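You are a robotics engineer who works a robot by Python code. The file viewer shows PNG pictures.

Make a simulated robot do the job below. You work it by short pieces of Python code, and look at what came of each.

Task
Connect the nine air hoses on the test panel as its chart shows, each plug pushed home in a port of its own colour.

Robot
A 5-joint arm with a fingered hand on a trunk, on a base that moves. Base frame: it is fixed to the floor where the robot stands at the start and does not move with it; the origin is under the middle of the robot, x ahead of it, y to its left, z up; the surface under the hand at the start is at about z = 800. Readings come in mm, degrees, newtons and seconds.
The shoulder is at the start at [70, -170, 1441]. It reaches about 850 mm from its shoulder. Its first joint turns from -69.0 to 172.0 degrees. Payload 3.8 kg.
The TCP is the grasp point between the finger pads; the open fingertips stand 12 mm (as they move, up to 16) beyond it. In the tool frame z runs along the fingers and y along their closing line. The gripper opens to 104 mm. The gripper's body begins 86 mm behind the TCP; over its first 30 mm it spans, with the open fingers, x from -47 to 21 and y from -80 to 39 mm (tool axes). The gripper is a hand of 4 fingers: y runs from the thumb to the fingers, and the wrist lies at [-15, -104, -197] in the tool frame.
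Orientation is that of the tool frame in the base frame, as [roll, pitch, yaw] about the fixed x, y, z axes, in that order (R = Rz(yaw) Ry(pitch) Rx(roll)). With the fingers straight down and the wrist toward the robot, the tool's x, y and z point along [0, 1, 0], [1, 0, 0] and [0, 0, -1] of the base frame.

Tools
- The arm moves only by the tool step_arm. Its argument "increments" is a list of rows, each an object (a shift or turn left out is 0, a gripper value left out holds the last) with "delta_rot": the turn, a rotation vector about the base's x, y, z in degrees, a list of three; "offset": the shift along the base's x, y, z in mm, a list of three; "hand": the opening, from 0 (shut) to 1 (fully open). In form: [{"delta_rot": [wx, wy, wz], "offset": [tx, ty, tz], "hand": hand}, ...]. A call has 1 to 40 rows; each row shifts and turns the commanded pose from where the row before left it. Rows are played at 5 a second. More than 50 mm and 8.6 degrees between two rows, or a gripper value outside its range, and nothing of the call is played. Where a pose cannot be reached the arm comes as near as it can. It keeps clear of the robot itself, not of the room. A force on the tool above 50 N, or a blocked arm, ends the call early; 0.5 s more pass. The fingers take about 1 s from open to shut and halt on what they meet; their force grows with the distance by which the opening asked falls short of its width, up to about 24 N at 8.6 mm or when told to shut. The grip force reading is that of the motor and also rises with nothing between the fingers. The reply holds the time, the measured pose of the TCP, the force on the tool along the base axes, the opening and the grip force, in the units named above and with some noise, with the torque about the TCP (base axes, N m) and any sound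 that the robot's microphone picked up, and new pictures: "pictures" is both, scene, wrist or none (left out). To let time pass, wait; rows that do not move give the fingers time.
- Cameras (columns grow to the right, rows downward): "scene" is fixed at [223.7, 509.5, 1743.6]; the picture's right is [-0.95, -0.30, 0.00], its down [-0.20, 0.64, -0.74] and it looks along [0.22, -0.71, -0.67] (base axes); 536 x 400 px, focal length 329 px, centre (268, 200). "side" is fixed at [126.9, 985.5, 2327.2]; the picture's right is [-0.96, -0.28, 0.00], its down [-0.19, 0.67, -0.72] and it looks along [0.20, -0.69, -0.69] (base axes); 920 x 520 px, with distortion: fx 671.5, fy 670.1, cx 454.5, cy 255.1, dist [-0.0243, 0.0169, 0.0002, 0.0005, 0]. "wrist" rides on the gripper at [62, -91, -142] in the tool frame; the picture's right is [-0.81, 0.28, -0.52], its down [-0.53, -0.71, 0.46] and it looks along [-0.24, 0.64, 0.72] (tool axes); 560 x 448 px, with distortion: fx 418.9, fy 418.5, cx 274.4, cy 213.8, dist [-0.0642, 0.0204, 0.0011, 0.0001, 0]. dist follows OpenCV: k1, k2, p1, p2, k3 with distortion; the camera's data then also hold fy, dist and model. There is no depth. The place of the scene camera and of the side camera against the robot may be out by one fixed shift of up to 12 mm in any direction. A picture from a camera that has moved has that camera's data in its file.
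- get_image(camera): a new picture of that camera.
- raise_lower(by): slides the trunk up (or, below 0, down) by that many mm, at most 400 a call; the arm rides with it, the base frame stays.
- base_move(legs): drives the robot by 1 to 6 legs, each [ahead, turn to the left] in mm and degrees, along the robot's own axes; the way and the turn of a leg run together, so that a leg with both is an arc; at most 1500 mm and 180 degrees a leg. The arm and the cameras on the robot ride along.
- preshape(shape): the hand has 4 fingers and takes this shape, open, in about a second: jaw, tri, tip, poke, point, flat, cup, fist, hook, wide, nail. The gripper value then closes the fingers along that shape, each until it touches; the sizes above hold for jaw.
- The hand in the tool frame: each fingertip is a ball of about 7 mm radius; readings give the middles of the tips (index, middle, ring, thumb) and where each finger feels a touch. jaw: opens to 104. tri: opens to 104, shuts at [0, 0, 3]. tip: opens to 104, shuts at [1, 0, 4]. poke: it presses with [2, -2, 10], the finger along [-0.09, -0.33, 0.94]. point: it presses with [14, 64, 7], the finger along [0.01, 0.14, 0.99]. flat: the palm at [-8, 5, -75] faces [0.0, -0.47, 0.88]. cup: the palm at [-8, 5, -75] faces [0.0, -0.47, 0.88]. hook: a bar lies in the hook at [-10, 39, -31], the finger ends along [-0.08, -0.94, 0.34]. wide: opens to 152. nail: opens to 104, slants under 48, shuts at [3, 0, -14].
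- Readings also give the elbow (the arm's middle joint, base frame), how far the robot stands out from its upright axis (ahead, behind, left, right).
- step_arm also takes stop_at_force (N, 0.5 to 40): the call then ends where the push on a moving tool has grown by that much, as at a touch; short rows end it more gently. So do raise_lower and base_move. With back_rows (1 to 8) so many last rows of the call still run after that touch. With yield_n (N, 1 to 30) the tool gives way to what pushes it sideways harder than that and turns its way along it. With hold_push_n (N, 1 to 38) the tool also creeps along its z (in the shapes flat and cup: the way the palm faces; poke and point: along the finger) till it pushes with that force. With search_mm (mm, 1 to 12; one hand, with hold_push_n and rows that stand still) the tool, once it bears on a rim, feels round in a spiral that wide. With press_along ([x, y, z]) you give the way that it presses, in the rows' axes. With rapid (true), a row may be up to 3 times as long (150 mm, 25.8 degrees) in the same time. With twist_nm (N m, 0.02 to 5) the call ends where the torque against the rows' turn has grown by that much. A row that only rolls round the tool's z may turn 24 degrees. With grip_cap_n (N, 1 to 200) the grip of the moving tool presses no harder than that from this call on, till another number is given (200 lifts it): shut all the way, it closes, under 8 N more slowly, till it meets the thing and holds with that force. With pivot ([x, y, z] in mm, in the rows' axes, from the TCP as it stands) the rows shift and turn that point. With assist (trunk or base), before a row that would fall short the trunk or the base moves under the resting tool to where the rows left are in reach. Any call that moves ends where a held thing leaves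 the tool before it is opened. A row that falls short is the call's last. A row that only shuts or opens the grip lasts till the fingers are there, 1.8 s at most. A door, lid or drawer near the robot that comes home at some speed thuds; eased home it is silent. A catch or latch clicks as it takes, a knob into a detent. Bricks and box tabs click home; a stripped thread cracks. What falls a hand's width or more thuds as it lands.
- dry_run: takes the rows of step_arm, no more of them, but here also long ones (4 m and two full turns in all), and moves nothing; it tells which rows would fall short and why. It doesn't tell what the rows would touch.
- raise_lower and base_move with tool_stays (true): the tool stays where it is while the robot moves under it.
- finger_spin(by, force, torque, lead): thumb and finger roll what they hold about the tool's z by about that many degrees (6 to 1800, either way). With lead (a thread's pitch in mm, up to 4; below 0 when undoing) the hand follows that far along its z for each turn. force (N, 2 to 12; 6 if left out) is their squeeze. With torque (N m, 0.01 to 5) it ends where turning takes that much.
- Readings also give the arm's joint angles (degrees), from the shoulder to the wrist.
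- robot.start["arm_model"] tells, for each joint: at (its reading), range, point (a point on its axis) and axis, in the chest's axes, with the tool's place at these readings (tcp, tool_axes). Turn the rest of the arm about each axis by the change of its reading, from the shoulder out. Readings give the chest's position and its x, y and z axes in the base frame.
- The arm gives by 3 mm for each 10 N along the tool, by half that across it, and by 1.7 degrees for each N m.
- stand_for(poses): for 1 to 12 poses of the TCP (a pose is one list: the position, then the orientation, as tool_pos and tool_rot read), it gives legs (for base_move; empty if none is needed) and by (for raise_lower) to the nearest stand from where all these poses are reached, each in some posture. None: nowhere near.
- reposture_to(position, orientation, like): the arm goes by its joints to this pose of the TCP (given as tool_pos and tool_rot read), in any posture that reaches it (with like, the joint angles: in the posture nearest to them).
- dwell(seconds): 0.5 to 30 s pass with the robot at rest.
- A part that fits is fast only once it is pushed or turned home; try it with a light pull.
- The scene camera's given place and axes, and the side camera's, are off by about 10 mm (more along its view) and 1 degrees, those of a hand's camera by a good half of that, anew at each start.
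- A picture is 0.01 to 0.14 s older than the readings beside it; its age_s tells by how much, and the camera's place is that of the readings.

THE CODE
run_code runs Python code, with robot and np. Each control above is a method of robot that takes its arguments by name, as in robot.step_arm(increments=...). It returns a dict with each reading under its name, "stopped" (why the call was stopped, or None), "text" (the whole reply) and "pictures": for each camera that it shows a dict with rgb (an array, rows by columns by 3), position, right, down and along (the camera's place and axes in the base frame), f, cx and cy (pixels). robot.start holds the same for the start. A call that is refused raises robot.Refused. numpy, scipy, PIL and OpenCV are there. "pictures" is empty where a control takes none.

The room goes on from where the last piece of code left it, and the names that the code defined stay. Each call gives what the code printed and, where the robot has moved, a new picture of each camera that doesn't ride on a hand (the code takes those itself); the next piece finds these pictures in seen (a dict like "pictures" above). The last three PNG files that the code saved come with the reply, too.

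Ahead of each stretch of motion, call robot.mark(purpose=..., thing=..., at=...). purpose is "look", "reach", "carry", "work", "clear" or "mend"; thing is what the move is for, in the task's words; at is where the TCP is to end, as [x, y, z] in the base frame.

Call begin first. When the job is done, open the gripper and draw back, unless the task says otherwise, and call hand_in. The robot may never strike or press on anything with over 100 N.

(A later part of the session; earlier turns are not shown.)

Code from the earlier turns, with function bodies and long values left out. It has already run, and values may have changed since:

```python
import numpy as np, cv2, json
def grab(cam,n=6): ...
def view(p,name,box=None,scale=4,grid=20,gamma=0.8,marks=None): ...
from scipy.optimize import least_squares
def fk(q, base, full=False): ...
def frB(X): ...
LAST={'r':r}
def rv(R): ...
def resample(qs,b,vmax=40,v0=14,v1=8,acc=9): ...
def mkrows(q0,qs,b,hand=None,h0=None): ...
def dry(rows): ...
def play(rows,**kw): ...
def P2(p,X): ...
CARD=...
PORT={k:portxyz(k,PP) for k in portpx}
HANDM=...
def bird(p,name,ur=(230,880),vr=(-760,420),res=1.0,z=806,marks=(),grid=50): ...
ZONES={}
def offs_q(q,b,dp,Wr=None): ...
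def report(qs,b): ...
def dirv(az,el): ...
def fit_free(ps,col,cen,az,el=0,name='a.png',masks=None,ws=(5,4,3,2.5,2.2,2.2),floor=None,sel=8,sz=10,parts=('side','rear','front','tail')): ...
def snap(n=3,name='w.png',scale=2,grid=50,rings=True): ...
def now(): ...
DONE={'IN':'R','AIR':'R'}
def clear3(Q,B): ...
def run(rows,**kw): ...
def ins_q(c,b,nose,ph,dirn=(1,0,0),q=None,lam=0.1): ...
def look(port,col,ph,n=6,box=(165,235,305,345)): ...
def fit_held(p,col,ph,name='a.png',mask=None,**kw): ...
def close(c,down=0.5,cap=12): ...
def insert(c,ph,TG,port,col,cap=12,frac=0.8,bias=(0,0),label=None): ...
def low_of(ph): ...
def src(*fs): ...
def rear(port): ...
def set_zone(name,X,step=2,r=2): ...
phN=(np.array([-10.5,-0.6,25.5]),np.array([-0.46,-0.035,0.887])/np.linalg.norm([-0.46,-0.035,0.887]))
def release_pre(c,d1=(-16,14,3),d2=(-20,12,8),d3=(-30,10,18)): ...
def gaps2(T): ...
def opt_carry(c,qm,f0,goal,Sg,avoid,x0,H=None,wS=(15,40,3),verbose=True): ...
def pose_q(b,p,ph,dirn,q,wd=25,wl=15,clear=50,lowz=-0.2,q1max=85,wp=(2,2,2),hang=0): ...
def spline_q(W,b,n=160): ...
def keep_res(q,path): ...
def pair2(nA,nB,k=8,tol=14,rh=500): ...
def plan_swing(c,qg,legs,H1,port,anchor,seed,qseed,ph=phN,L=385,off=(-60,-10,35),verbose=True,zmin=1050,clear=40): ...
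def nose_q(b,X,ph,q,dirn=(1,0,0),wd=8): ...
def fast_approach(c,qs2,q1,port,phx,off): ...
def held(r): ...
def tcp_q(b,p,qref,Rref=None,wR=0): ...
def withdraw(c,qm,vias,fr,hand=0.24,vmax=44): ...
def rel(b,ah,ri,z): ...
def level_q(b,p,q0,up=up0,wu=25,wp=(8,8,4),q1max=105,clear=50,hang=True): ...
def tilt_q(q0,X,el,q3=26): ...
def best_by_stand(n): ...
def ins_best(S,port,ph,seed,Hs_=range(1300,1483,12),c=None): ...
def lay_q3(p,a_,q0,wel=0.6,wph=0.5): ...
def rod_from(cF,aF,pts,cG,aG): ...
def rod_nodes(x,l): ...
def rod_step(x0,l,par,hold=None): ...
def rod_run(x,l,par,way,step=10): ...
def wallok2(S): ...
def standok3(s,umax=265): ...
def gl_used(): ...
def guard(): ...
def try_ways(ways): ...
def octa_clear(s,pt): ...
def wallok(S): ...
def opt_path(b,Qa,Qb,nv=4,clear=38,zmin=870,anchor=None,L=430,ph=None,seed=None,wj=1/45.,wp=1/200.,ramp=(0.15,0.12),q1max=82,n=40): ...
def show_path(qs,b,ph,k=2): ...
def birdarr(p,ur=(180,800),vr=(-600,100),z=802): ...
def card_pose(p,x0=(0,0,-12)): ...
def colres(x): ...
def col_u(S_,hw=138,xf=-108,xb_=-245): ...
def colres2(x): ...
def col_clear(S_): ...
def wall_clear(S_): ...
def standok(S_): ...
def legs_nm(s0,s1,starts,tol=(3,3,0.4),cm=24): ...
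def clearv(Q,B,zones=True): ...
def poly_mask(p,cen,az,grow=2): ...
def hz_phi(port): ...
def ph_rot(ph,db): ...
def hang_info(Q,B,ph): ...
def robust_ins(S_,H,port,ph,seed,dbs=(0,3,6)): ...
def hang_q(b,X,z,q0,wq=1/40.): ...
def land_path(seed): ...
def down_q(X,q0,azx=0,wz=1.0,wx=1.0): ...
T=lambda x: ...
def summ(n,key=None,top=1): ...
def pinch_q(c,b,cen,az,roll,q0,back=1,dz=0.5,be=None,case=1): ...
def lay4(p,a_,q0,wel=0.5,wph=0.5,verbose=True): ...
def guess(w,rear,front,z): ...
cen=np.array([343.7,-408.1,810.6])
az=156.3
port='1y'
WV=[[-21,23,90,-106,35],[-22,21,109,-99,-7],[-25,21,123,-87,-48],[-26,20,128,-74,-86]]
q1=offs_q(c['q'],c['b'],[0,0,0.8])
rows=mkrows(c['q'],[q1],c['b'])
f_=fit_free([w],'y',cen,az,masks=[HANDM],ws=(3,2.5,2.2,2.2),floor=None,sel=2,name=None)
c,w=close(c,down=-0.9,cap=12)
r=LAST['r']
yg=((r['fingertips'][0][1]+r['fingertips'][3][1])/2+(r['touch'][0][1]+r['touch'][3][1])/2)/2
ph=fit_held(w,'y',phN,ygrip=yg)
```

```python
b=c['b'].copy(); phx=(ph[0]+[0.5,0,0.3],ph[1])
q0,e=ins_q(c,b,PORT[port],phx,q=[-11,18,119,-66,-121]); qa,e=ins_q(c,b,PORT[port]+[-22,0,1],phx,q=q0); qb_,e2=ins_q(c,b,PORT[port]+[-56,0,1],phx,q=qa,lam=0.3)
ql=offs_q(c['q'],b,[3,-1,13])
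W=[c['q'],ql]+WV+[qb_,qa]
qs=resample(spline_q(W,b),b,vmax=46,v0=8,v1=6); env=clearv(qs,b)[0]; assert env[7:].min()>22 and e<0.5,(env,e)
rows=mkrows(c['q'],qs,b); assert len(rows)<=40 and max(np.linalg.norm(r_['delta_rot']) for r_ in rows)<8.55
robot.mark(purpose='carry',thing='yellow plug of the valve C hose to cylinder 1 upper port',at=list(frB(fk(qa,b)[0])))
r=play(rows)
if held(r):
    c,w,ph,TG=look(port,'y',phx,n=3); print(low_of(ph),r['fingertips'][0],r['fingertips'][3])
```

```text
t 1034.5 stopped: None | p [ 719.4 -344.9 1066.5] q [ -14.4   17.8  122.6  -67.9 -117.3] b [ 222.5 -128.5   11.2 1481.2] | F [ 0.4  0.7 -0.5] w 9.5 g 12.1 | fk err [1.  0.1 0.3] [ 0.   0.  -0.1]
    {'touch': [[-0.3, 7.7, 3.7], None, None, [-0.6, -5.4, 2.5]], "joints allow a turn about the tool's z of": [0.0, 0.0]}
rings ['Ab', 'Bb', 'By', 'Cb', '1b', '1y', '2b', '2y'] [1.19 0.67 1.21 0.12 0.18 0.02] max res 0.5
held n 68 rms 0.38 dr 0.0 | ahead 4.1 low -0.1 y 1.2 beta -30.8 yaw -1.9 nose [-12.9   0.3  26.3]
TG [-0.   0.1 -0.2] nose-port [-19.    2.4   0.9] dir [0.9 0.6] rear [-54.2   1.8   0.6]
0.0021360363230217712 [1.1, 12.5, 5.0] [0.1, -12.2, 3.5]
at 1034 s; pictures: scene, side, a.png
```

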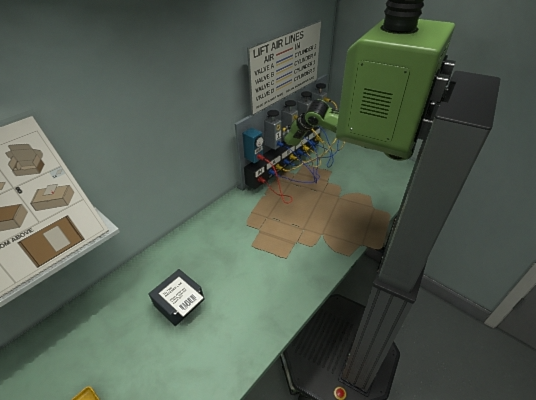

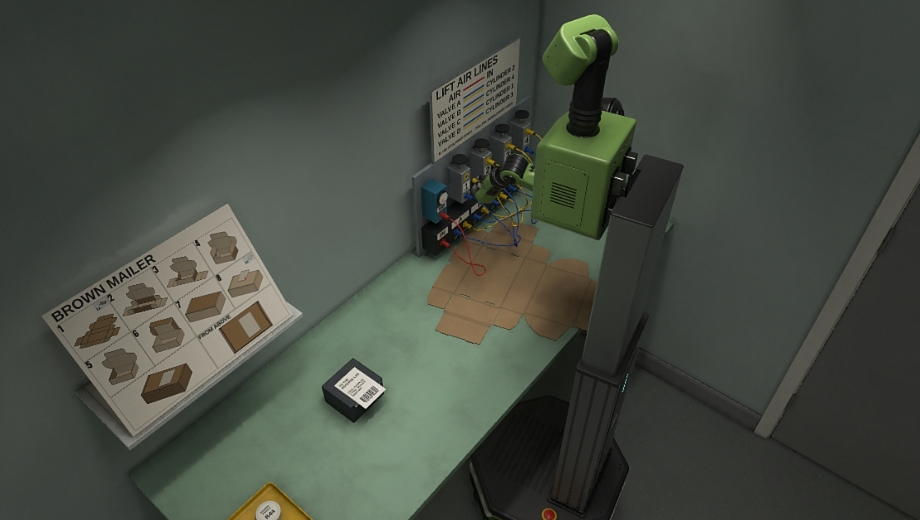

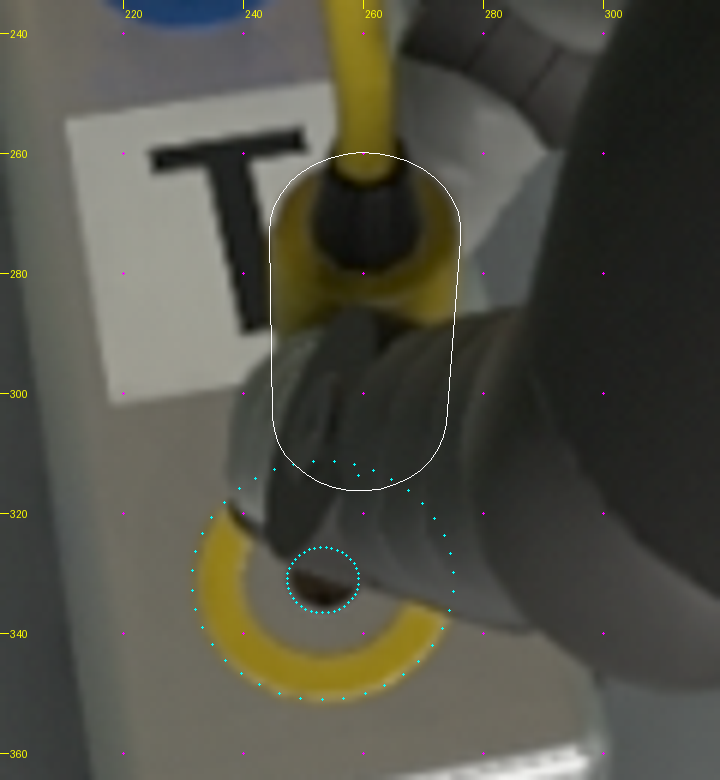

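```python
ph=fit_held(w,'y',ph,ygrip=0.7,name=None)
c,w,ph,TG,ok=insert(c,ph,TG,port,'y',cap=12,frac=0.9,label='yellow plug into cylinder 1 upper port'); print(ok)
```

```text
held n 68 rms 0.37 dr -0.0 | ahead 3.5 low -0.3 y 0.7 beta -30.8 yaw -1.9 nose [-12.7  -0.2  25.6]
end q [  -9.   17.  118.  -69. -119.] dir [0.1 0.1]
t 1037.1 stopped: stopped in row 11: the force on the tool changed by as much as was asked; the commanded pose now lies on the row's line, as far along as the tool got | p [ 741.9 -346.5 1065.7] q [  -9.7   17.2  118.6  -69.6 -118.4] b [ 222.2 -128.5   11.2 1481.2] | F [-0.2  0.2  0.3] w 10.9 g 12.4 | fk err [0.4 1.  1. ] [ 0.1 -0.   0.1]
    {'touch': [[0.2, 6.8, 3.3], None, None, [0.3, -6.9, 3.0]], "joints allow a turn about the tool's z of": [0.0, 0.0], 'stopped in row 11': "the force on the tool changed by as much as was asked; the commanded pose now lies on the row's line, as far along as the tool got"}
rings ['IN', 'Ab', 'Ay', 'Bb', 'By', 'Cb', '1b', '2b'] [ 1.97  0.31 -0.4   0.17  0.12 -0.01] max res 0.3
held n 67 rms 0.48 dr -0.0 | ahead 4.2 low -0.6 y 0.8 beta -31.6 yaw -0.8 nose [-13.6   0.4  25.9]
TG [ 0.1 -0.  -0.3] nose-port [ 4.1  0.3 -1.3] dir [ 1.2 -0.8] rear [-31.1  -0.4  -0.8]
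t 1039.2 stopped: None | p [ 750.4 -346.5 1065.5] q [  -7.8   16.8  116.7  -69.9 -119.6] b [ 221.1 -127.6   11.2 1481.4] | F [-12.1   0.6   0.2] w 9.9 g 18.3 | fk err [-0.2 -0.2  1.9] [-0.2 -0.2  0.1]
    {'touch': [[1.3, 8.4, 3.3], None, None, [1.5, -6.7, 2.8]], "joints allow a turn about the tool's z of": [0.0, 0.0], 'heard': 'snap'}
rings ['IN', 'Ab', 'Ay', 'Bb', 'By', 'Cb', '1b', '2b'] [ 1.35 -0.07 -0.17  0.26  0.09  0.02] max res 0.3
held n 67 rms 0.29 dr -0.1 | ahead 1.8 low -0.3 y 0.8 beta -31.9 yaw -1.7 nose [-12.3   0.1  23.9]
SNAP nose [10.2  0.3 -1.2]
t 1040.5 stopped: None | p [ 748.3 -346.1 1065.6] q [  -8.8   17.   117.9  -69.4 -119. ] b [ 223.6 -127.8   11.2 1481.2] | F [ 3.9  0.4 -2.8] w 9.3 g 17.7 | fk err [-0.6 -0.4 -0.6] [ 0.1  0.1 -0.1]
    {'mean force': [3.38, -1.5, -2.33], 'touch': [[0.1, 8.2, 4.2], None, None, [-0.5, -5.3, 2.0]], "joints allow a turn about the tool's z of": [0.0, 0.0]}
rings ['IN', 'Ab', 'Ay', 'Bb', 'By', 'Cb', '1b', '2b', '2y'] [ 1.41  0.27 -0.33  0.12  0.21  0.04] max res 1.0
held n 67 rms 0.33 dr -0.1 | ahead 3.4 low -0.4 y 0.8 beta -30.0 yaw -1.3 nose [-12.4   0.2  25.7]
PULL [ 3.7 -0.  -2.3] nose [10.   0.1 -0.8]
True
at 1041 s; pictures: scene, side, a.png
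```

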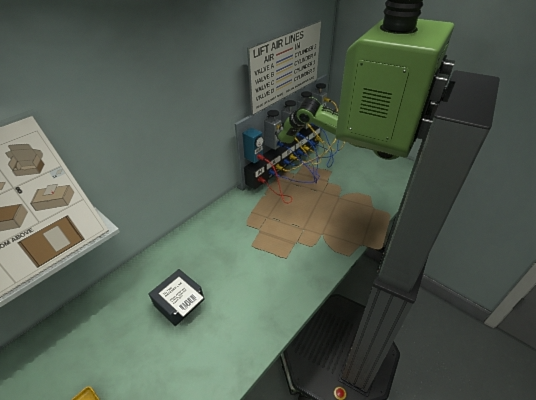

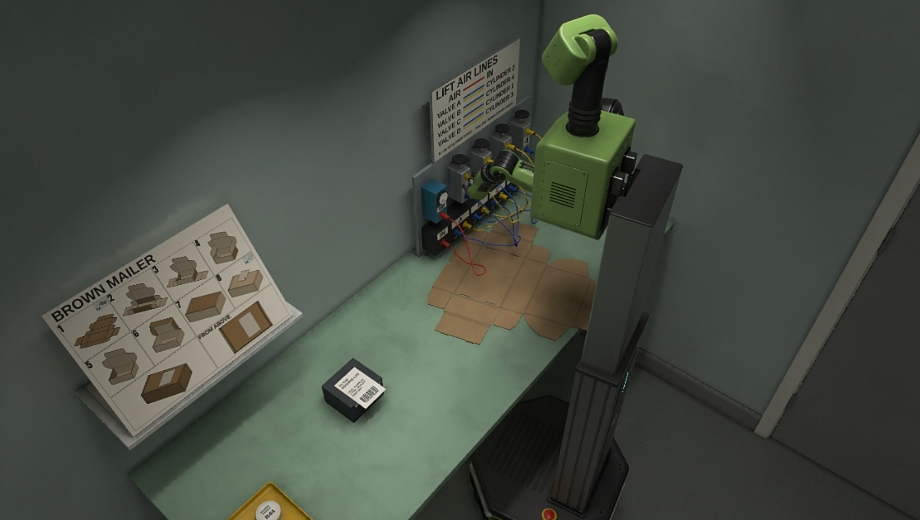

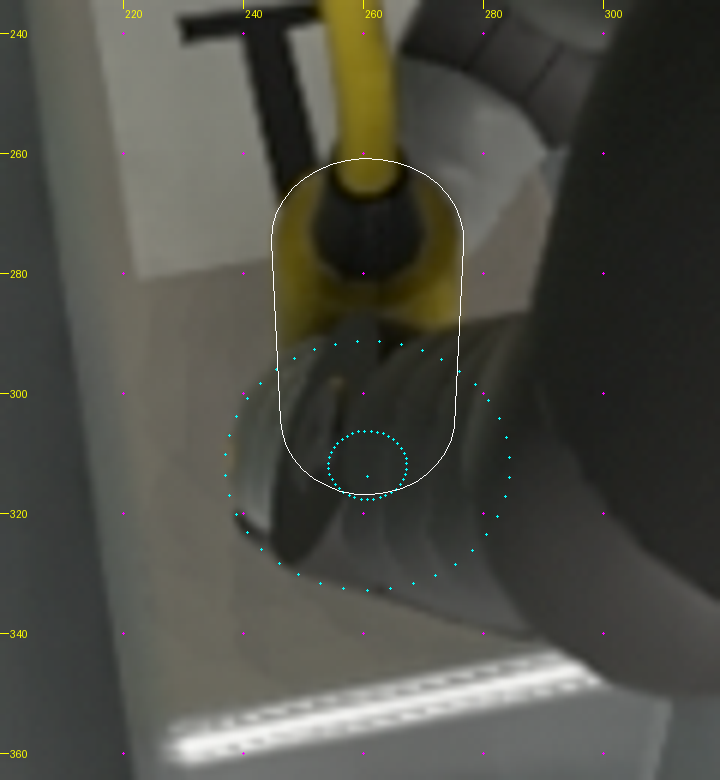

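```python
DONE['1y']='Y1'
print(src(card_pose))
S=grab('side',12); w=snap(n=4)
x=card_pose(S,(-10,-17.5,12.8))
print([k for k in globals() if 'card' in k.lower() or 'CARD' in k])
```

```text
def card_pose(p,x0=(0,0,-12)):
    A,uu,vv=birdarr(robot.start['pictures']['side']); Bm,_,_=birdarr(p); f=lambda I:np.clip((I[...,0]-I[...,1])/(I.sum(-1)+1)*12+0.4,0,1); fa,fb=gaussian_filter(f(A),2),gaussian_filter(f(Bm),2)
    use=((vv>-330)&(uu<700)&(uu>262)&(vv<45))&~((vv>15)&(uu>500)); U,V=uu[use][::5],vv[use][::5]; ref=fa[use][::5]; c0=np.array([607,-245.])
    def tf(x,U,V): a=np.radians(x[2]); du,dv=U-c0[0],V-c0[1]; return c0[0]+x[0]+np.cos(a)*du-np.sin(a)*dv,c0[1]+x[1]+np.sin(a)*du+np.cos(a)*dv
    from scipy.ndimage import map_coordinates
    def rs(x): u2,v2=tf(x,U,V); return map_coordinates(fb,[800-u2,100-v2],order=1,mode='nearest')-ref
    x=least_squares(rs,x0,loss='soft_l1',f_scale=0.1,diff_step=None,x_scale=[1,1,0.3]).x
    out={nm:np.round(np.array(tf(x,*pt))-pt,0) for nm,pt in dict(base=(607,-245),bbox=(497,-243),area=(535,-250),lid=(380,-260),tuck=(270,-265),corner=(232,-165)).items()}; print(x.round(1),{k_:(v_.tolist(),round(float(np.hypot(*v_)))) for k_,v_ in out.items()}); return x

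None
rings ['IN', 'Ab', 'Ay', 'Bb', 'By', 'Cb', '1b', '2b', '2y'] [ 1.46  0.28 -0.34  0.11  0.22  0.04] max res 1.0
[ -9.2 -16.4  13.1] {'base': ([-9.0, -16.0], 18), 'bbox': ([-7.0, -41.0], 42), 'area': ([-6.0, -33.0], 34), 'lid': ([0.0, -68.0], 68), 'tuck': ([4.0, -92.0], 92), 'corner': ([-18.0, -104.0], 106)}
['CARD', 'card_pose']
at 1041 s; pictures: w.png
```

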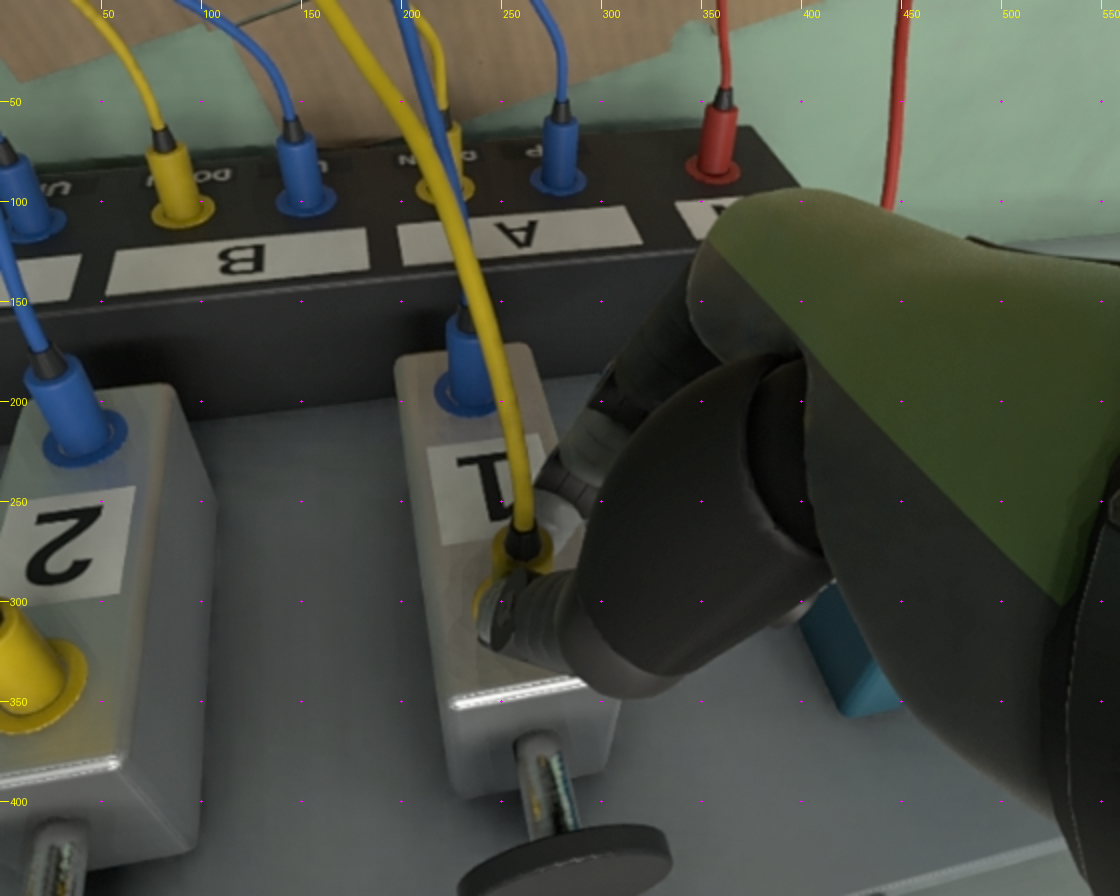

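```python
bird(robot.start['pictures']['side'],'a.png',ur=(180,860),vr=(-620,120),res=0.8,z=803)
bird(S,'b.png',ur=(180,860),vr=(-620,120),res=0.8,z=803)
print(CARD if not hasattr(CARD,'shape') else CARD.shape); c=now(); print(c['b'])
```

```text
{'c1': {0: (55.5, 8.5), 2: (36, 193), 3: (145.7, 189.5), 'side': (413.3, 320), 'scene': (234.5, 238.2)}, 'c2': {0: (38.5, 9.8), 2: (13, 161.5), 3: (124.3, 151)}, 'c3': {0: (16.3, 13.7), 3: (89.3, 99.2)}, 'c4': {0: (105.5, 61.8), 3: (30, 379.7), 8: (422.3, 39.0)}, 'c5': {0: (109.5, 61.3), 3: (38.5, 384.3), 8: (422.5, 45.8)}, 'c6': {0: (117, 68), 3: (20.5, 421.5), 8: (411.3, 53.7)}, 'c7': {0: (151.5, 53.8), 'side': (414.6, 294.4), 'scene': (236.7, 217.8)}, 's1': {0: (133, 130.3), 'side': (452.95, 292.05), 'scene': (266.5, 216.3)}, 's2': {0: (61.3, 164), 'side': (474.05, 302.95), 'scene': (282.8, 225)}, 's1a': {0: (143.5, 123.0), 8: (327.5, 65.3)}, 's1b': {0: (146.8, 126.0), 8: (321.5, 68.6)}, 's1c': {0: (119.2, 134.7), 8: (317.2, 8.0)}, 's1d': {0: (121.8, 137.6), 8: (310.5, 11.3)}, 'e1': {0: (159.5, 115.0), 8: (335.3, 100.6)}}
[ 223.621 -127.834   11.184 1481.2  ]
at 1041 s; pictures: a.png, b.png
```

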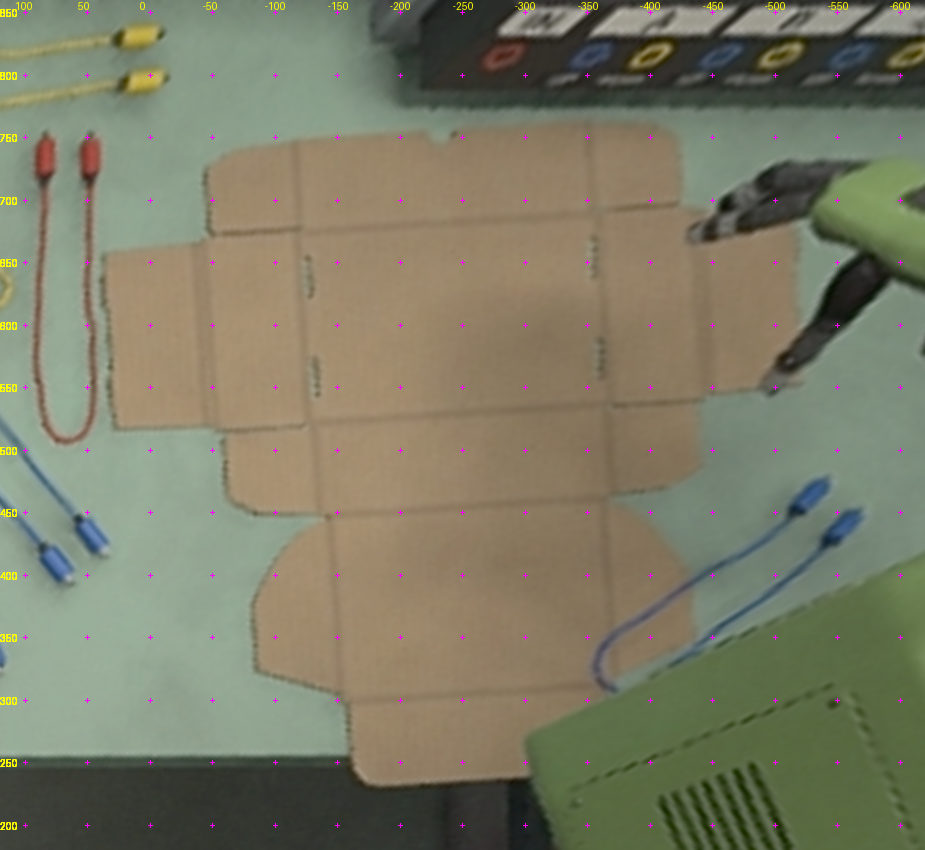

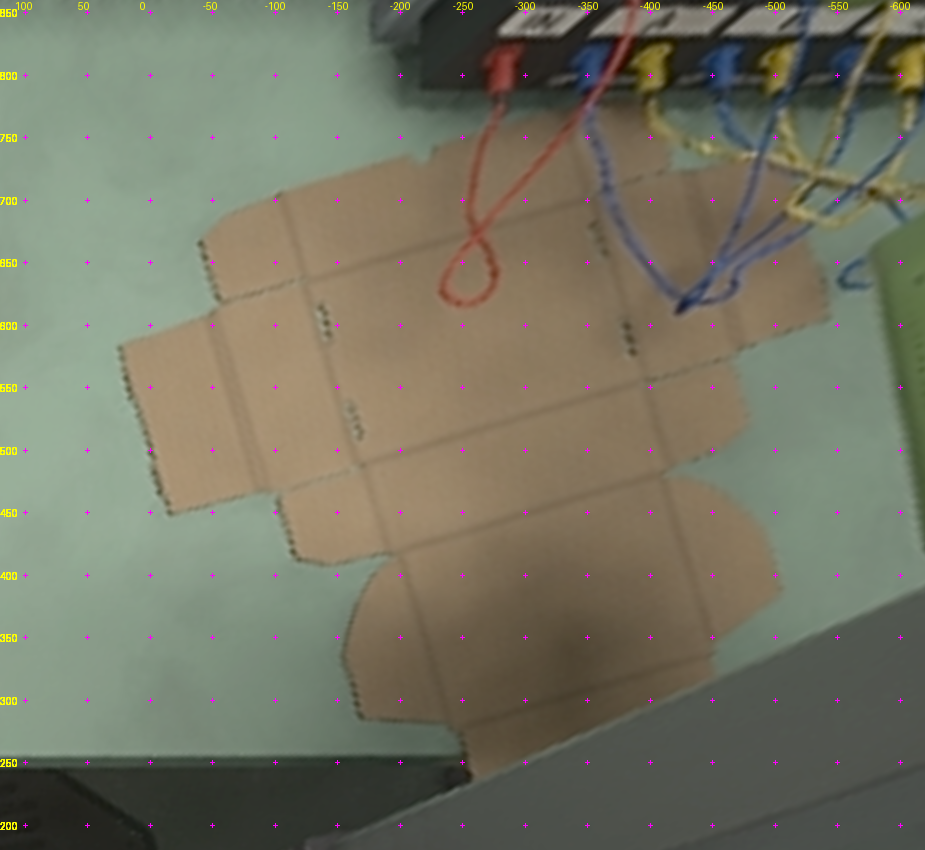

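```python
b=c['b'].copy()
PA=np.array([342,-352,803.]); PB=np.array([338,-275,803.])
TIP=np.array([0.5,0,4.])
def press_pose(qref,P,tilt=30,w_=1.0,qprev=None):
    def res(q):
        p,R=fk(q,b); e=clear3(q,b); t=np.degrees(np.arccos(-R[2,2]))
        return np.r_[(p+R@TIP-(P+[0,0,7]))*2,(q-qref)/25*w_,max(0,t-tilt)*0.5,max(0,70-e[3][0])/8,max(0,22-e[0][0])/2,max(0,45-e[1][0])/6,max(0,-58-q[0]),max(0,-108-q[3]),max(0,30-q[2]),max(0,-15-q[1])]
    return least_squares(res,np.array(qref if qprev is None else qprev,float)).x
for seed in ([-20,10,95,-60,-110],[-30,10,90,-30,-90],[-50,15,90,0,-20],[-30,12,90,-90,100],[-30,12,90,-60,30],[-20,5,80,20,-110]):
    qA=press_pose(np.array(seed,float),PA,w_=0.5); qB=press_pose(qA,PB)
    RA,RB_=fk(qA,b)[1],fk(qB,b)[1]
    print(qA.round(),qB.round(),'tilt',np.degrees(np.arccos(-RA[2,2])).round(),np.degrees(np.arccos(-RB_[2,2])).round(),'z',RA[:,2].round(2),'yz',RA[2,1].round(2),'rot',np.degrees(rv(RB_@RA.T)).round(),[float(x[0].round()) for x in clear3(qA,b)],[float(x[0].round()) for x in clear3(qB,b)])
```

```text
[ -17.    8.   76. -109. -232.] [ -14.    1.   73. -113. -223.] tilt 32.0 34.0 z [-0.46  0.26 -0.85] yz 0.09 rot [-0.  2. -8.] [26.0, 50.0, 133.0, 38.0] [26.0, 67.0, 120.0, 22.0]
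[-52.  15.  91.  -8.  36.] [-52.   5.  89.  -5.  60.] tilt 12.0 30.0 z [-0.11  0.17 -0.98] yz -0.13 rot [ 19.   1. -28.] [27.0, 184.0, 217.0, 60.0] [22.0, 207.0, 207.0, 4.0]
[-52.  15.  88.  -2.  44.] [-52.   5.  88.  -4.  60.] tilt 16.0 30.0 z [-0.05  0.27 -0.96] yz -0.11 rot [ 14.   3. -21.] [27.0, 188.0, 213.0, 62.0] [22.0, 207.0, 207.0, 4.0]
[-52.  16.  92. -16.  64.] [-52.   5.  89.  -6.  61.] tilt 23.0 30.0 z [-0.1   0.39 -0.92] yz -0.29 rot [ 7. -6. -4.] [22.0, 185.0, 219.0, 64.0] [21.0, 207.0, 208.0, 4.0]
[-52.  16.  93. -18.  59.] [-52.   5.  89.  -6.  61.] tilt 21.0 30.0 z [-0.13  0.34 -0.93] yz -0.28 rot [10. -6. -9.] [22.0, 183.0, 220.0, 63.0] [21.0, 207.0, 208.0, 4.0]
[-49.  11.  69.  37. -10.] [-48.   1.  70.  38.  -8.] tilt 24.0 23.0 z [ 0.39 -0.09 -0.92] yz 0.31 rot [ 8. -0. -8.] [24.0, 218.0, 187.0, 35.0] [23.0, 217.0, 184.0, -22.0]
at 1041 s; pictures: none, as the robot has not moved
```

```python
PA=np.array([366,-424,803.]); PB=np.array([343,-353,803.])
for seed in ([-50,20,90,-10,20],[-45,20,95,-40,0],[-35,20,100,-70,40],[-30,15,95,-80,90],[-45,20,90,-20,-30],[-50,20,80,20,0]):
    qB=press_pose(np.array(seed,float),PB,w_=0.5); qA=press_pose(qB,PA)
    RA,RB_=fk(qA,b)[1],fk(qB,b)[1]
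    print(qA.round(),qB.round(),'tilt',np.degrees(np.arccos(-RA[2,2])).round(),np.degrees(np.arccos(-RB_[2,2])).round(),'z',RA[:,2].round(2),'yz',RA[2,1].round(2),'rot',np.degrees(rv(RB_@RA.T)).round(),[float(x[0].round()) for x in clear3(qA,b)],[float(x[0].round()) for x in clear3(qB,b)])
```

```text
[-51.  25.  86.  -6.  51.] [-52.  16.  89.  -5.  51.] tilt 13.0 19.0 z [-0.1   0.19 -0.98] yz -0.14 rot [ 7. -1. -7.] [27.0, 158.0, 218.0, 115.0] [26.0, 186.0, 214.0, 65.0]
[-51.  25.  89. -13.  48.] [-52.  16.  91. -12.  48.] tilt 12.0 17.0 z [-0.15  0.14 -0.98] yz -0.18 rot [ 7. -1. -7.] [26.0, 154.0, 222.0, 114.0] [25.0, 182.0, 218.0, 64.0]
[-50.  25.  91. -20.  58.] [-52.  16.  93. -19.  59.] tilt 16.0 21.0 z [-0.18  0.2  -0.96] yz -0.25 rot [ 7. -1. -6.] [23.0, 152.0, 225.0, 113.0] [22.0, 181.0, 221.0, 64.0]
[-50.  25.  90. -18.  63.] [-52.  16.  92. -17.  63.] tilt 17.0 23.0 z [-0.15  0.25 -0.96] yz -0.25 rot [ 7. -1. -6.] [23.0, 154.0, 223.0, 115.0] [22.0, 184.0, 219.0, 65.0]
[-51.  20.  83.   9. -25.] [-53.  10.  85.  10. -24.] tilt 27.0 22.0 z [ 0.27 -0.37 -0.89] yz -0.08 rot [ 7. -1. -8.] [23.0, 182.0, 207.0, 87.0] [27.0, 206.0, 209.0, 33.0]
[-49.  24.  72.  21.  54.] [-50.  15.  74.  22.  54.] tilt 21.0 28.0 z [ 0.11  0.34 -0.93] yz 0.04 rot [ 7. -0. -6.] [30.0, 173.0, 194.0, 110.0] [29.0, 202.0, 192.0, 61.0]
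at 1041 s; pictures: none, as the robot has not moved
```

```python
X=np.array([[733,-347,1064],[700,-351,1056],[660,-366,1022],[625,-398,970],[598,-440,910],[620,-490,865],[733,-540,871.]])
print(P2(w,X[:3]).round().tolist(),P2(S,X).round().tolist())
Xi=np.array([np.interp(np.linspace(0,len(X)-1,19),np.arange(len(X)),X[:,j]) for j in range(3)]).T; set_zone('h1y',Xi,step=2,r=5); ZONES['p1y']=([733,-355,1056],[768,-339,1072])
qB=press_pose(np.array([-50,20,90,-10,20.]),PB,w_=0.5); qA=press_pose(qB,PA)
qh=press_pose(qA,PA+[0,0,16],w_=3); qh2=press_pose(qA,PA+[4,0,50],w_=3)
pre=release_pre(c,(-14,12,5),(-20,12,10),(-30,4,10)); print(clear3(pre[::4],b)[1].round())
path=opt_path(b,pre[[0,12,24,36]],[qh2,qh],nv=3,clear=45,zmin=880)
qs=resample(path,b,vmax=44,v0=7,v1=6); print(len(qs)); show_path(qs,b,phN); print(clear3(qs,b)[3].min())
```

```text
[[262.0, 259.0], [249.0, 189.0], [191.0, 48.0]] [[474.0, 180.0], [484.0, 186.0], [497.0, 197.0], [511.0, 209.0], [524.0, 221.0], [527.0, 220.0], [509.0, 198.0]]
[ 7. 10. 14. 18. 22. 27. 33. 35. 38. 43.]
cost 3.12 [[-32, 12, 139, -55, -86], [-46, 25, 128, -34, -35], [-56, 33, 113, -13, 16]]
29
[[  -9   16  119  -70 -119  744 -341 1068   -3   -1   -5   40   11  153]
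 [ -13   14  127  -74 -121  713 -321 1082   -1   -2   -5   71   33  183]
 [ -22   13  136  -72 -114  665 -309 1099   -4    0   -6  111   65  229]
 [ -27   12  139  -64 -101  647 -298 1102  -11    2   -8  121   86  247]
 [ -31   12  139  -55  -87  630 -293 1093  -19    1   -9  132   94  257]
 [ -37   15  136  -47  -69  605 -301 1064  -27   -6  -10  152   92  261]
 [ -43   20  132  -39  -50  572 -319 1023  -33  -15  -10  176   91  264]
 [ -47   26  127  -32  -31  537 -339  985  -40  -26   -9  192   93  271]
 [ -51   29  122  -25  -13  508 -353  958  -46  -36   -9  170   93  277]
 [ -54   32  117  -18    4  481 -364  937  -53  -47   -7  152   98  282]
 [ -56   34  111  -12   20  450 -377  918  -61  -58   -6  136  106  293]
 [ -59   35  106   -6   35  416 -394  901  -76  -67   -5  118  134  286]
 [ -60   34   99   -2   48  382 -416  879 -103  -74   -3   94  162  272]
 [ -57   30   92   -3   52  367 -428  849 -123  -73   -3   63  171  248]
 [ -54   27   89   -5   51  366 -425  830 -127  -71   -4   43  166  232]]
39.97091280643278
at 1041 s; pictures: none, as the robot has not moved
```

```python
rows=[{'hand':0.22}]+mkrows(c['q'],qs,b)
for i,r_ in enumerate(rows):
    if i>=10: r_['hand']=float(max(0.02,0.22-0.02*(i-9)))
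print(dry(rows))
robot.mark(purpose='clear',thing='yellow plug in cylinder 1 upper port',at=list(frB(fk(qs[4],b)[0])))
r=play(rows[:4],stop_at_force=4,grip_cap_n=12)
assert r['stopped'] is None
robot.mark(purpose='mend',thing='cardboard blank shifted by a hose, slide it back',at=list(frB(PA+[0,0,10])))
r=play(rows[4:]); w=snap(); c=now()
```

```text
every row is in reach
t 1044.4 stopped: None | p [ 709.4 -321.9 1080.7] q [ -13.4   14.1  126.7  -73.7 -120.5] b [ 223.  -127.    11.2 1481.3] | F [-0.6 -0.3  1.3] w 22.1 g 0.0 | fk err [-1.5 -1.3 -0.3] [ 0.   0.  -0.1]
    {"joints allow a turn about the tool's z of": [0.0, 0.0]}
t 1050.0 stopped: None | p [ 362.1 -424.5  829.3] q [-53.7  26.8  88.8  -3.9  51.4] b [ 222.8 -127.3   11.2 1481.3] | F [-0.1  0.4 -0.4] w 3.8 g 0.0 | fk err [-0.8  0.2 -0.3] [-0.   0.1  0. ]
    {"joints allow a turn about the tool's z of": [0.0, 0.0]}
at 1050 s; pictures: scene, side, w.png
```

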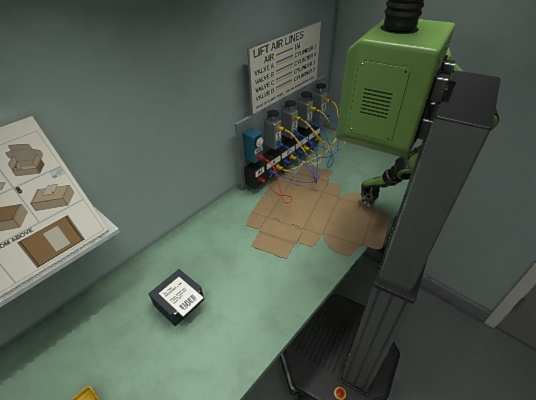

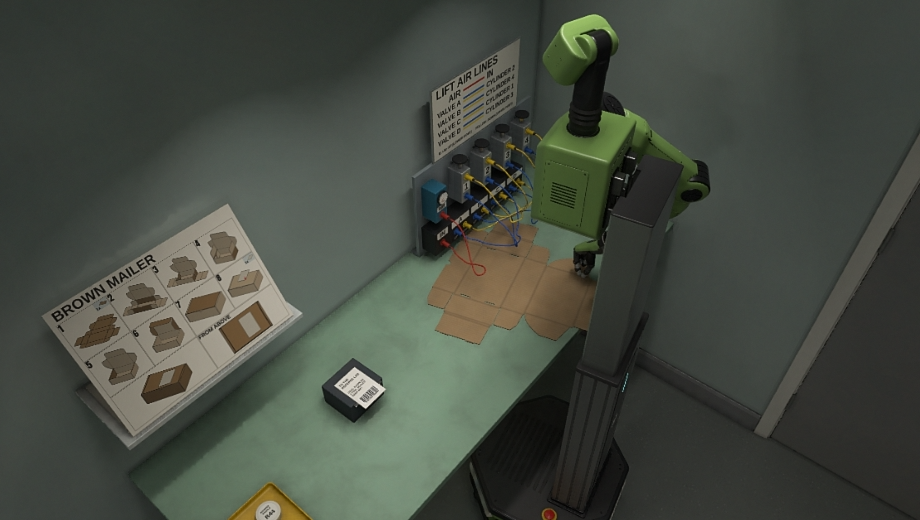

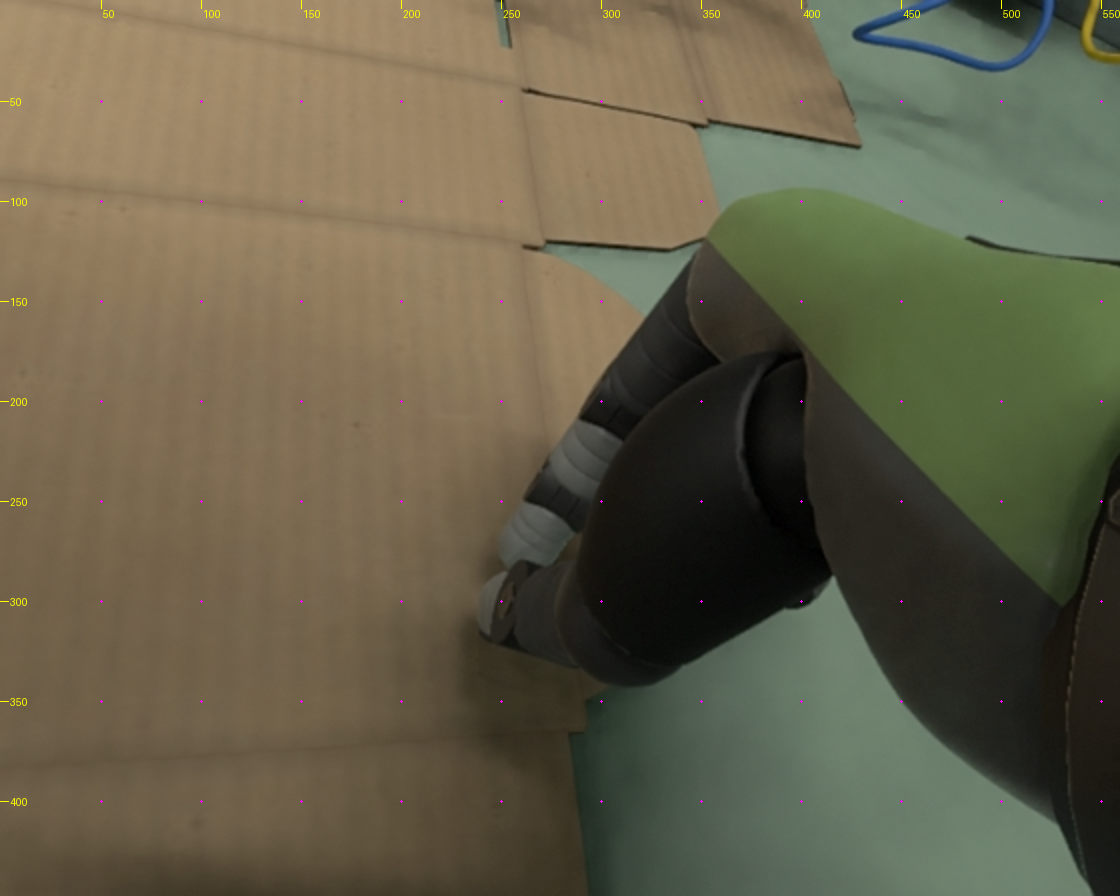

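```python
b=c['b'].copy(); p0=fk(c['q'],b)[0]
path=np.array([c['q']]+[tcp_q(b,p0+[1*f,2*f,-19*f],c['q']+(qA-c['q'])*f) for f in np.linspace(0,1,9)[1:]])
qs=resample(path,b,vmax=5,v0=4,v1=1.2,acc=1.2); report(qs,b)
r=run(mkrows(c['q'],qs,b),stop_at_force=3)
r=play([{},{},{}]); c=now(); print(c['p'])
```

```text
rows 7 env [  3  -1  -4  -8 -11 -12 -13] self 112.0
  path [[363, -424, 827], [363, -424, 823], [363, -424, 819], [364, -423, 816], [364, -423, 813], [364, -423, 811], [364, -423, 811]] [ 364. -423.  811.]
t 1051.7 stopped: stopped in row 6: the force on the tool changed by as much as was asked; the commanded pose now lies on the row's line, as far along as the tool got | p [ 363.5 -424.6  815.9] q [-51.2  24.9  86.3  -5.6  51.2] b [ 222.5 -126.9   11.2 1481.3] | F [-0.9  0.5  2.6] w 3.3 g 0.1 | fk err [-0.6 -1.2  0.8] [ 0.  -0.  -0.1]
    {'touch': [[-3.6, 8.0, 11.0], None, None, None], "joints allow a turn about the tool's z of": [0.0, 0.0], 'stopped in row 6': "the force on the tool changed by as much as was asked; the commanded pose now lies on the row's line, as far along as the tool got"}
t 1052.3 stopped: None | p [ 363.3 -424.5  816.3] q [-51.3  24.9  86.8  -6.4  51.1] b [ 222.4 -126.8   11.2 1481.3] | F [-0.9  0.5  2.6] w 2.9 g 0.0 | fk err [-0.5 -1.7  0.6] [ 0.1  0.2 -0.1]
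    {'mean force': [-0.29, 0.79, 2.26], 'touch': [[-2.1, 9.0, 11.7], None, None, None], "joints allow a turn about the tool's z of": [0.0, 0.0]}
[ 363.318 -424.539  816.3  ]
at 1052 s; pictures: scene, side
```

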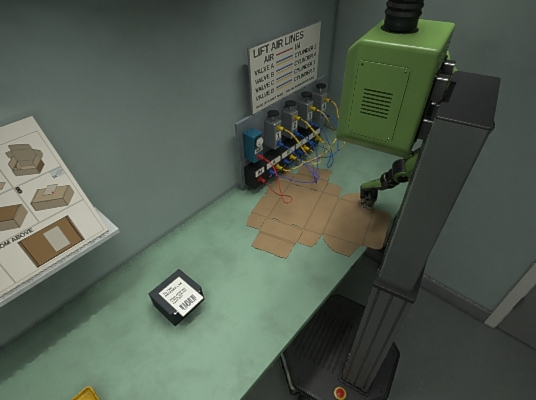

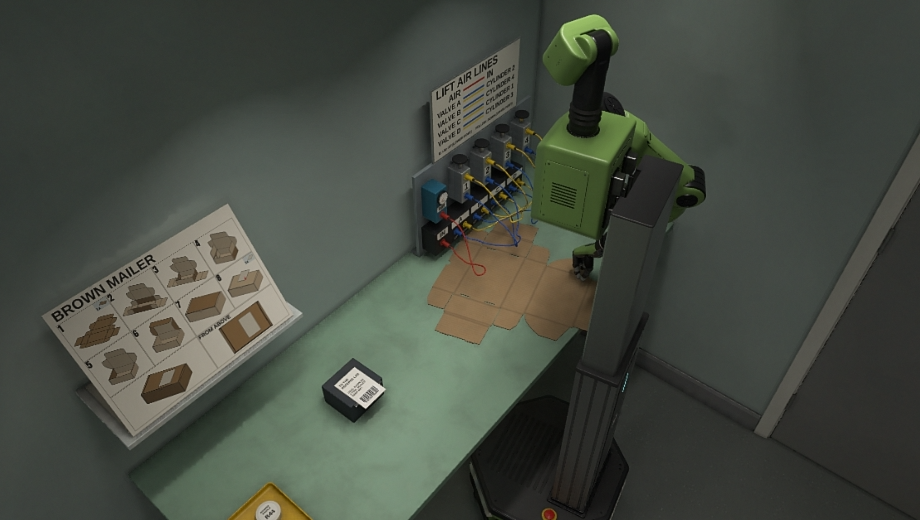

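```python
b=c['b'].copy(); IT=np.array([1,8,4.5]); p0,R0_=fk(c['q'],b); T0_=p0+R0_@IT; piv=np.array([674,-293.]); print(T0_)
def tip_q(T,qref):
    return least_squares(lambda q:np.r_[(fk(q,b)[0]+fk(q,b)[1]@IT-T)*2,(q-qref)/15],qref).x
path=[c['q']]
for f in np.linspace(0,1,16)[1:]:
    a=np.radians(-13.6*f); d=T0_[:2]-piv; xy=piv+[np.cos(a)*d[0]-np.sin(a)*d[1],np.sin(a)*d[0]+np.cos(a)*d[1]]
    path.append(tip_q(np.r_[xy,T0_[2]-0.8*min(1,f*15)],c['q']+(qB-qA)*f))
qs=resample(np.array(path),b,vmax=8,v0=2,v1=3,acc=2); print(len(qs),qs[-1].round(),xy.round(),clear3(qs,b)[3].min().round(),clear3(qs,b)[0].min().round())
robot.mark(purpose='mend',thing='cardboard blank, slide it back to where it lay',at=list(frB(fk(qs[-1],b)[0])))
r=run(mkrows(c['q'],qs,b),stop_at_force=10)
w=snap(); c=now(); S=grab('side',10); x=card_pose(S,(0,0,2)); bird(S,'b.png',ur=(180,860),vr=(-620,120),res=0.8,z=803)
```

```text
[ 371.332 -422.685  810.345]
13 [-52.  15.  89.  -5.  52.] [ 349. -348.] 61.0 27.0
t 1054.2 stopped: stopped in row 6: the force on the tool changed by as much as was asked; the commanded pose now lies on the row's line, as far along as the tool got | p [ 360.4 -405.4  816.3] q [-51.6  22.7  87.7  -6.1  51.6] b [ 222.9 -127.2   11.2 1481.2] | F [-0.8 -0.6  0.6] w 4.2 g 0.0 | fk err [-0.1 -1.3  0.1] [ 0.1  0.  -0.1]
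    {'touch': [[-3.9, 9.5, 11.0], None, None, None], "joints allow a turn about the tool's z of": [0.0, 0.0], 'stopped in row 6': "the force on the tool changed by as much as was asked; the commanded pose now lies on the row's line, as far along as the tool got"}
[ -6.7 -10.5  10.2] {'base': ([-7.0, -11.0], 13), 'bbox': ([-5.0, -30.0], 30), 'area': ([-5.0, -23.0], 24), 'lid': ([-0.0, -51.0], 51), 'tuck': ([2.0, -70.0], 70), 'corner': ([-15.0, -78.0], 79)}
at 1054 s; pictures: scene, side, w.png, b.png
```

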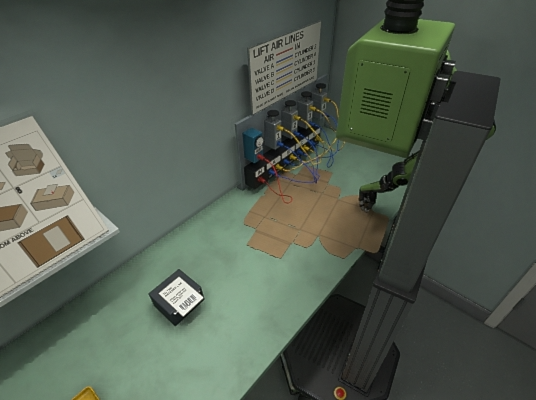

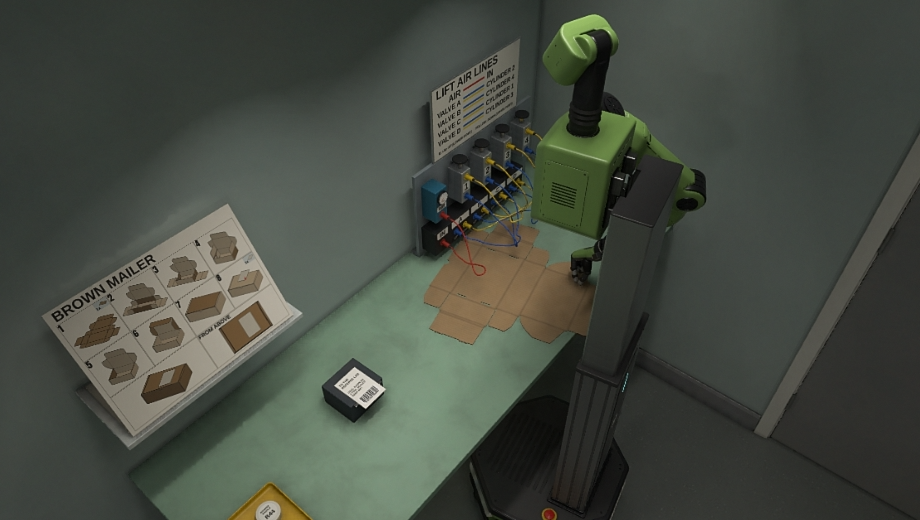

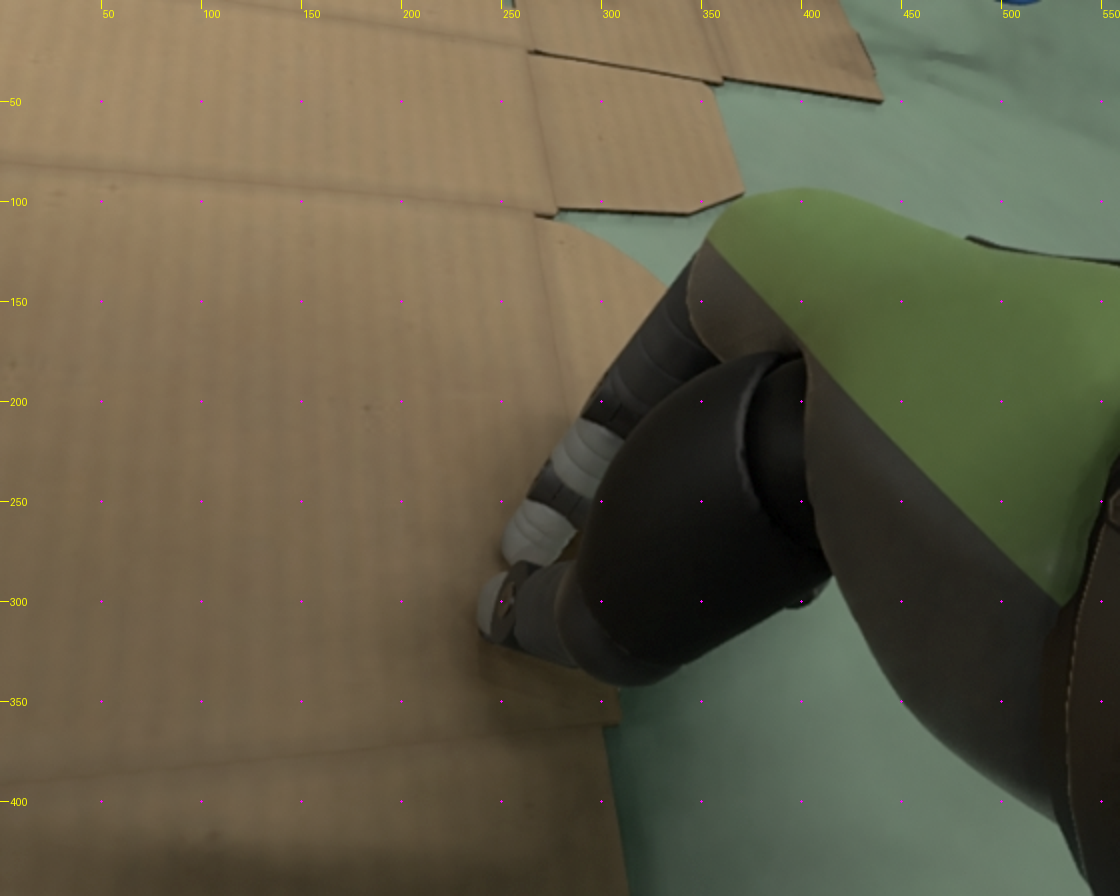

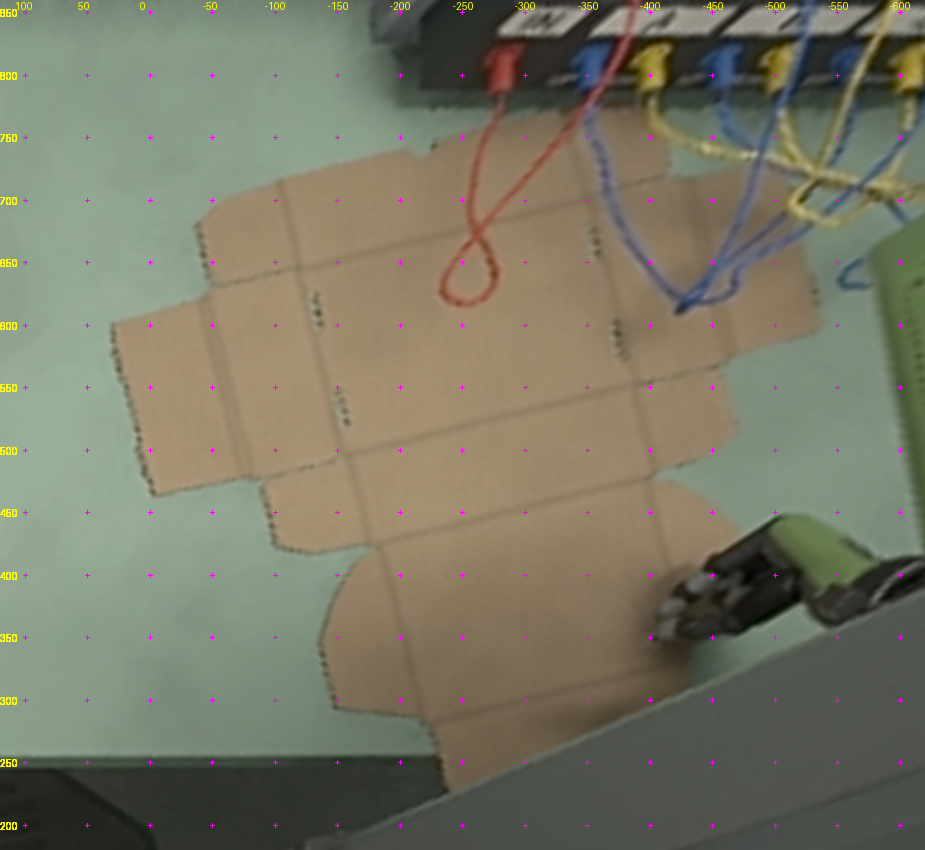

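```python
b=c['b'].copy(); p0,R0_=fk(c['q'],b); T0_=p0+R0_@IT; print(T0_)
path=[c['q']]
for f in np.linspace(0,1,14)[1:]:
    a=np.radians(-10.4*f); d=T0_[:2]-piv; xy=piv+[np.cos(a)*d[0]-np.sin(a)*d[1],np.sin(a)*d[0]+np.cos(a)*d[1]]
    path.append(tip_q(np.r_[xy,T0_[2]-0.4*min(1,f*13)],c['q']+(qB-qA)*f*0.76))
qs=resample(np.array(path),b,vmax=8,v0=2,v1=3,acc=2); print(len(qs),qs[-1].round(),xy.round(),clear3(qs,b)[3].min().round(),clear3(qs,b)[0].min().round())
r=run(mkrows(c['q'],qs,b),stop_at_force=18)
w=snap(name=None); c=now(); S=grab('side',10); x=card_pose(S,(0,0,2)); bird(S,'b.png',ur=(180,860),vr=(-620,120),res=0.8,z=803)
```

```text
[ 368.072 -404.027  810.88 ]
11 [-52.  15.  89.  -5.  52.] [ 353. -347.] 61.0 28.0
t 1057.4 stopped: None | p [ 345.1 -347.6  815.9] q [-52.2  15.1  89.3  -5.6  51.7] b [ 222.7 -127.2   11.2 1481.3] | F [-0.6 -1.3  4. ] w 3.8 g 0.1 | fk err [ 0.2 -0.3  0.5] [ 0.1 -0.1 -0. ]
    {'touch': [[-4.1, 7.8, 11.2], None, None, None], "joints allow a turn about the tool's z of": [0.0, 0.0]}
[-7.1 -7.6  8.5] {'base': ([-7.0, -8.0], 11), 'bbox': ([-6.0, -24.0], 25), 'area': ([-6.0, -18.0], 19), 'lid': ([-2.0, -41.0], 41), 'tuck': ([-0.0, -57.0], 57), 'corner': ([-15.0, -64.0], 66)}
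at 1057 s; pictures: scene, side, b.png
```

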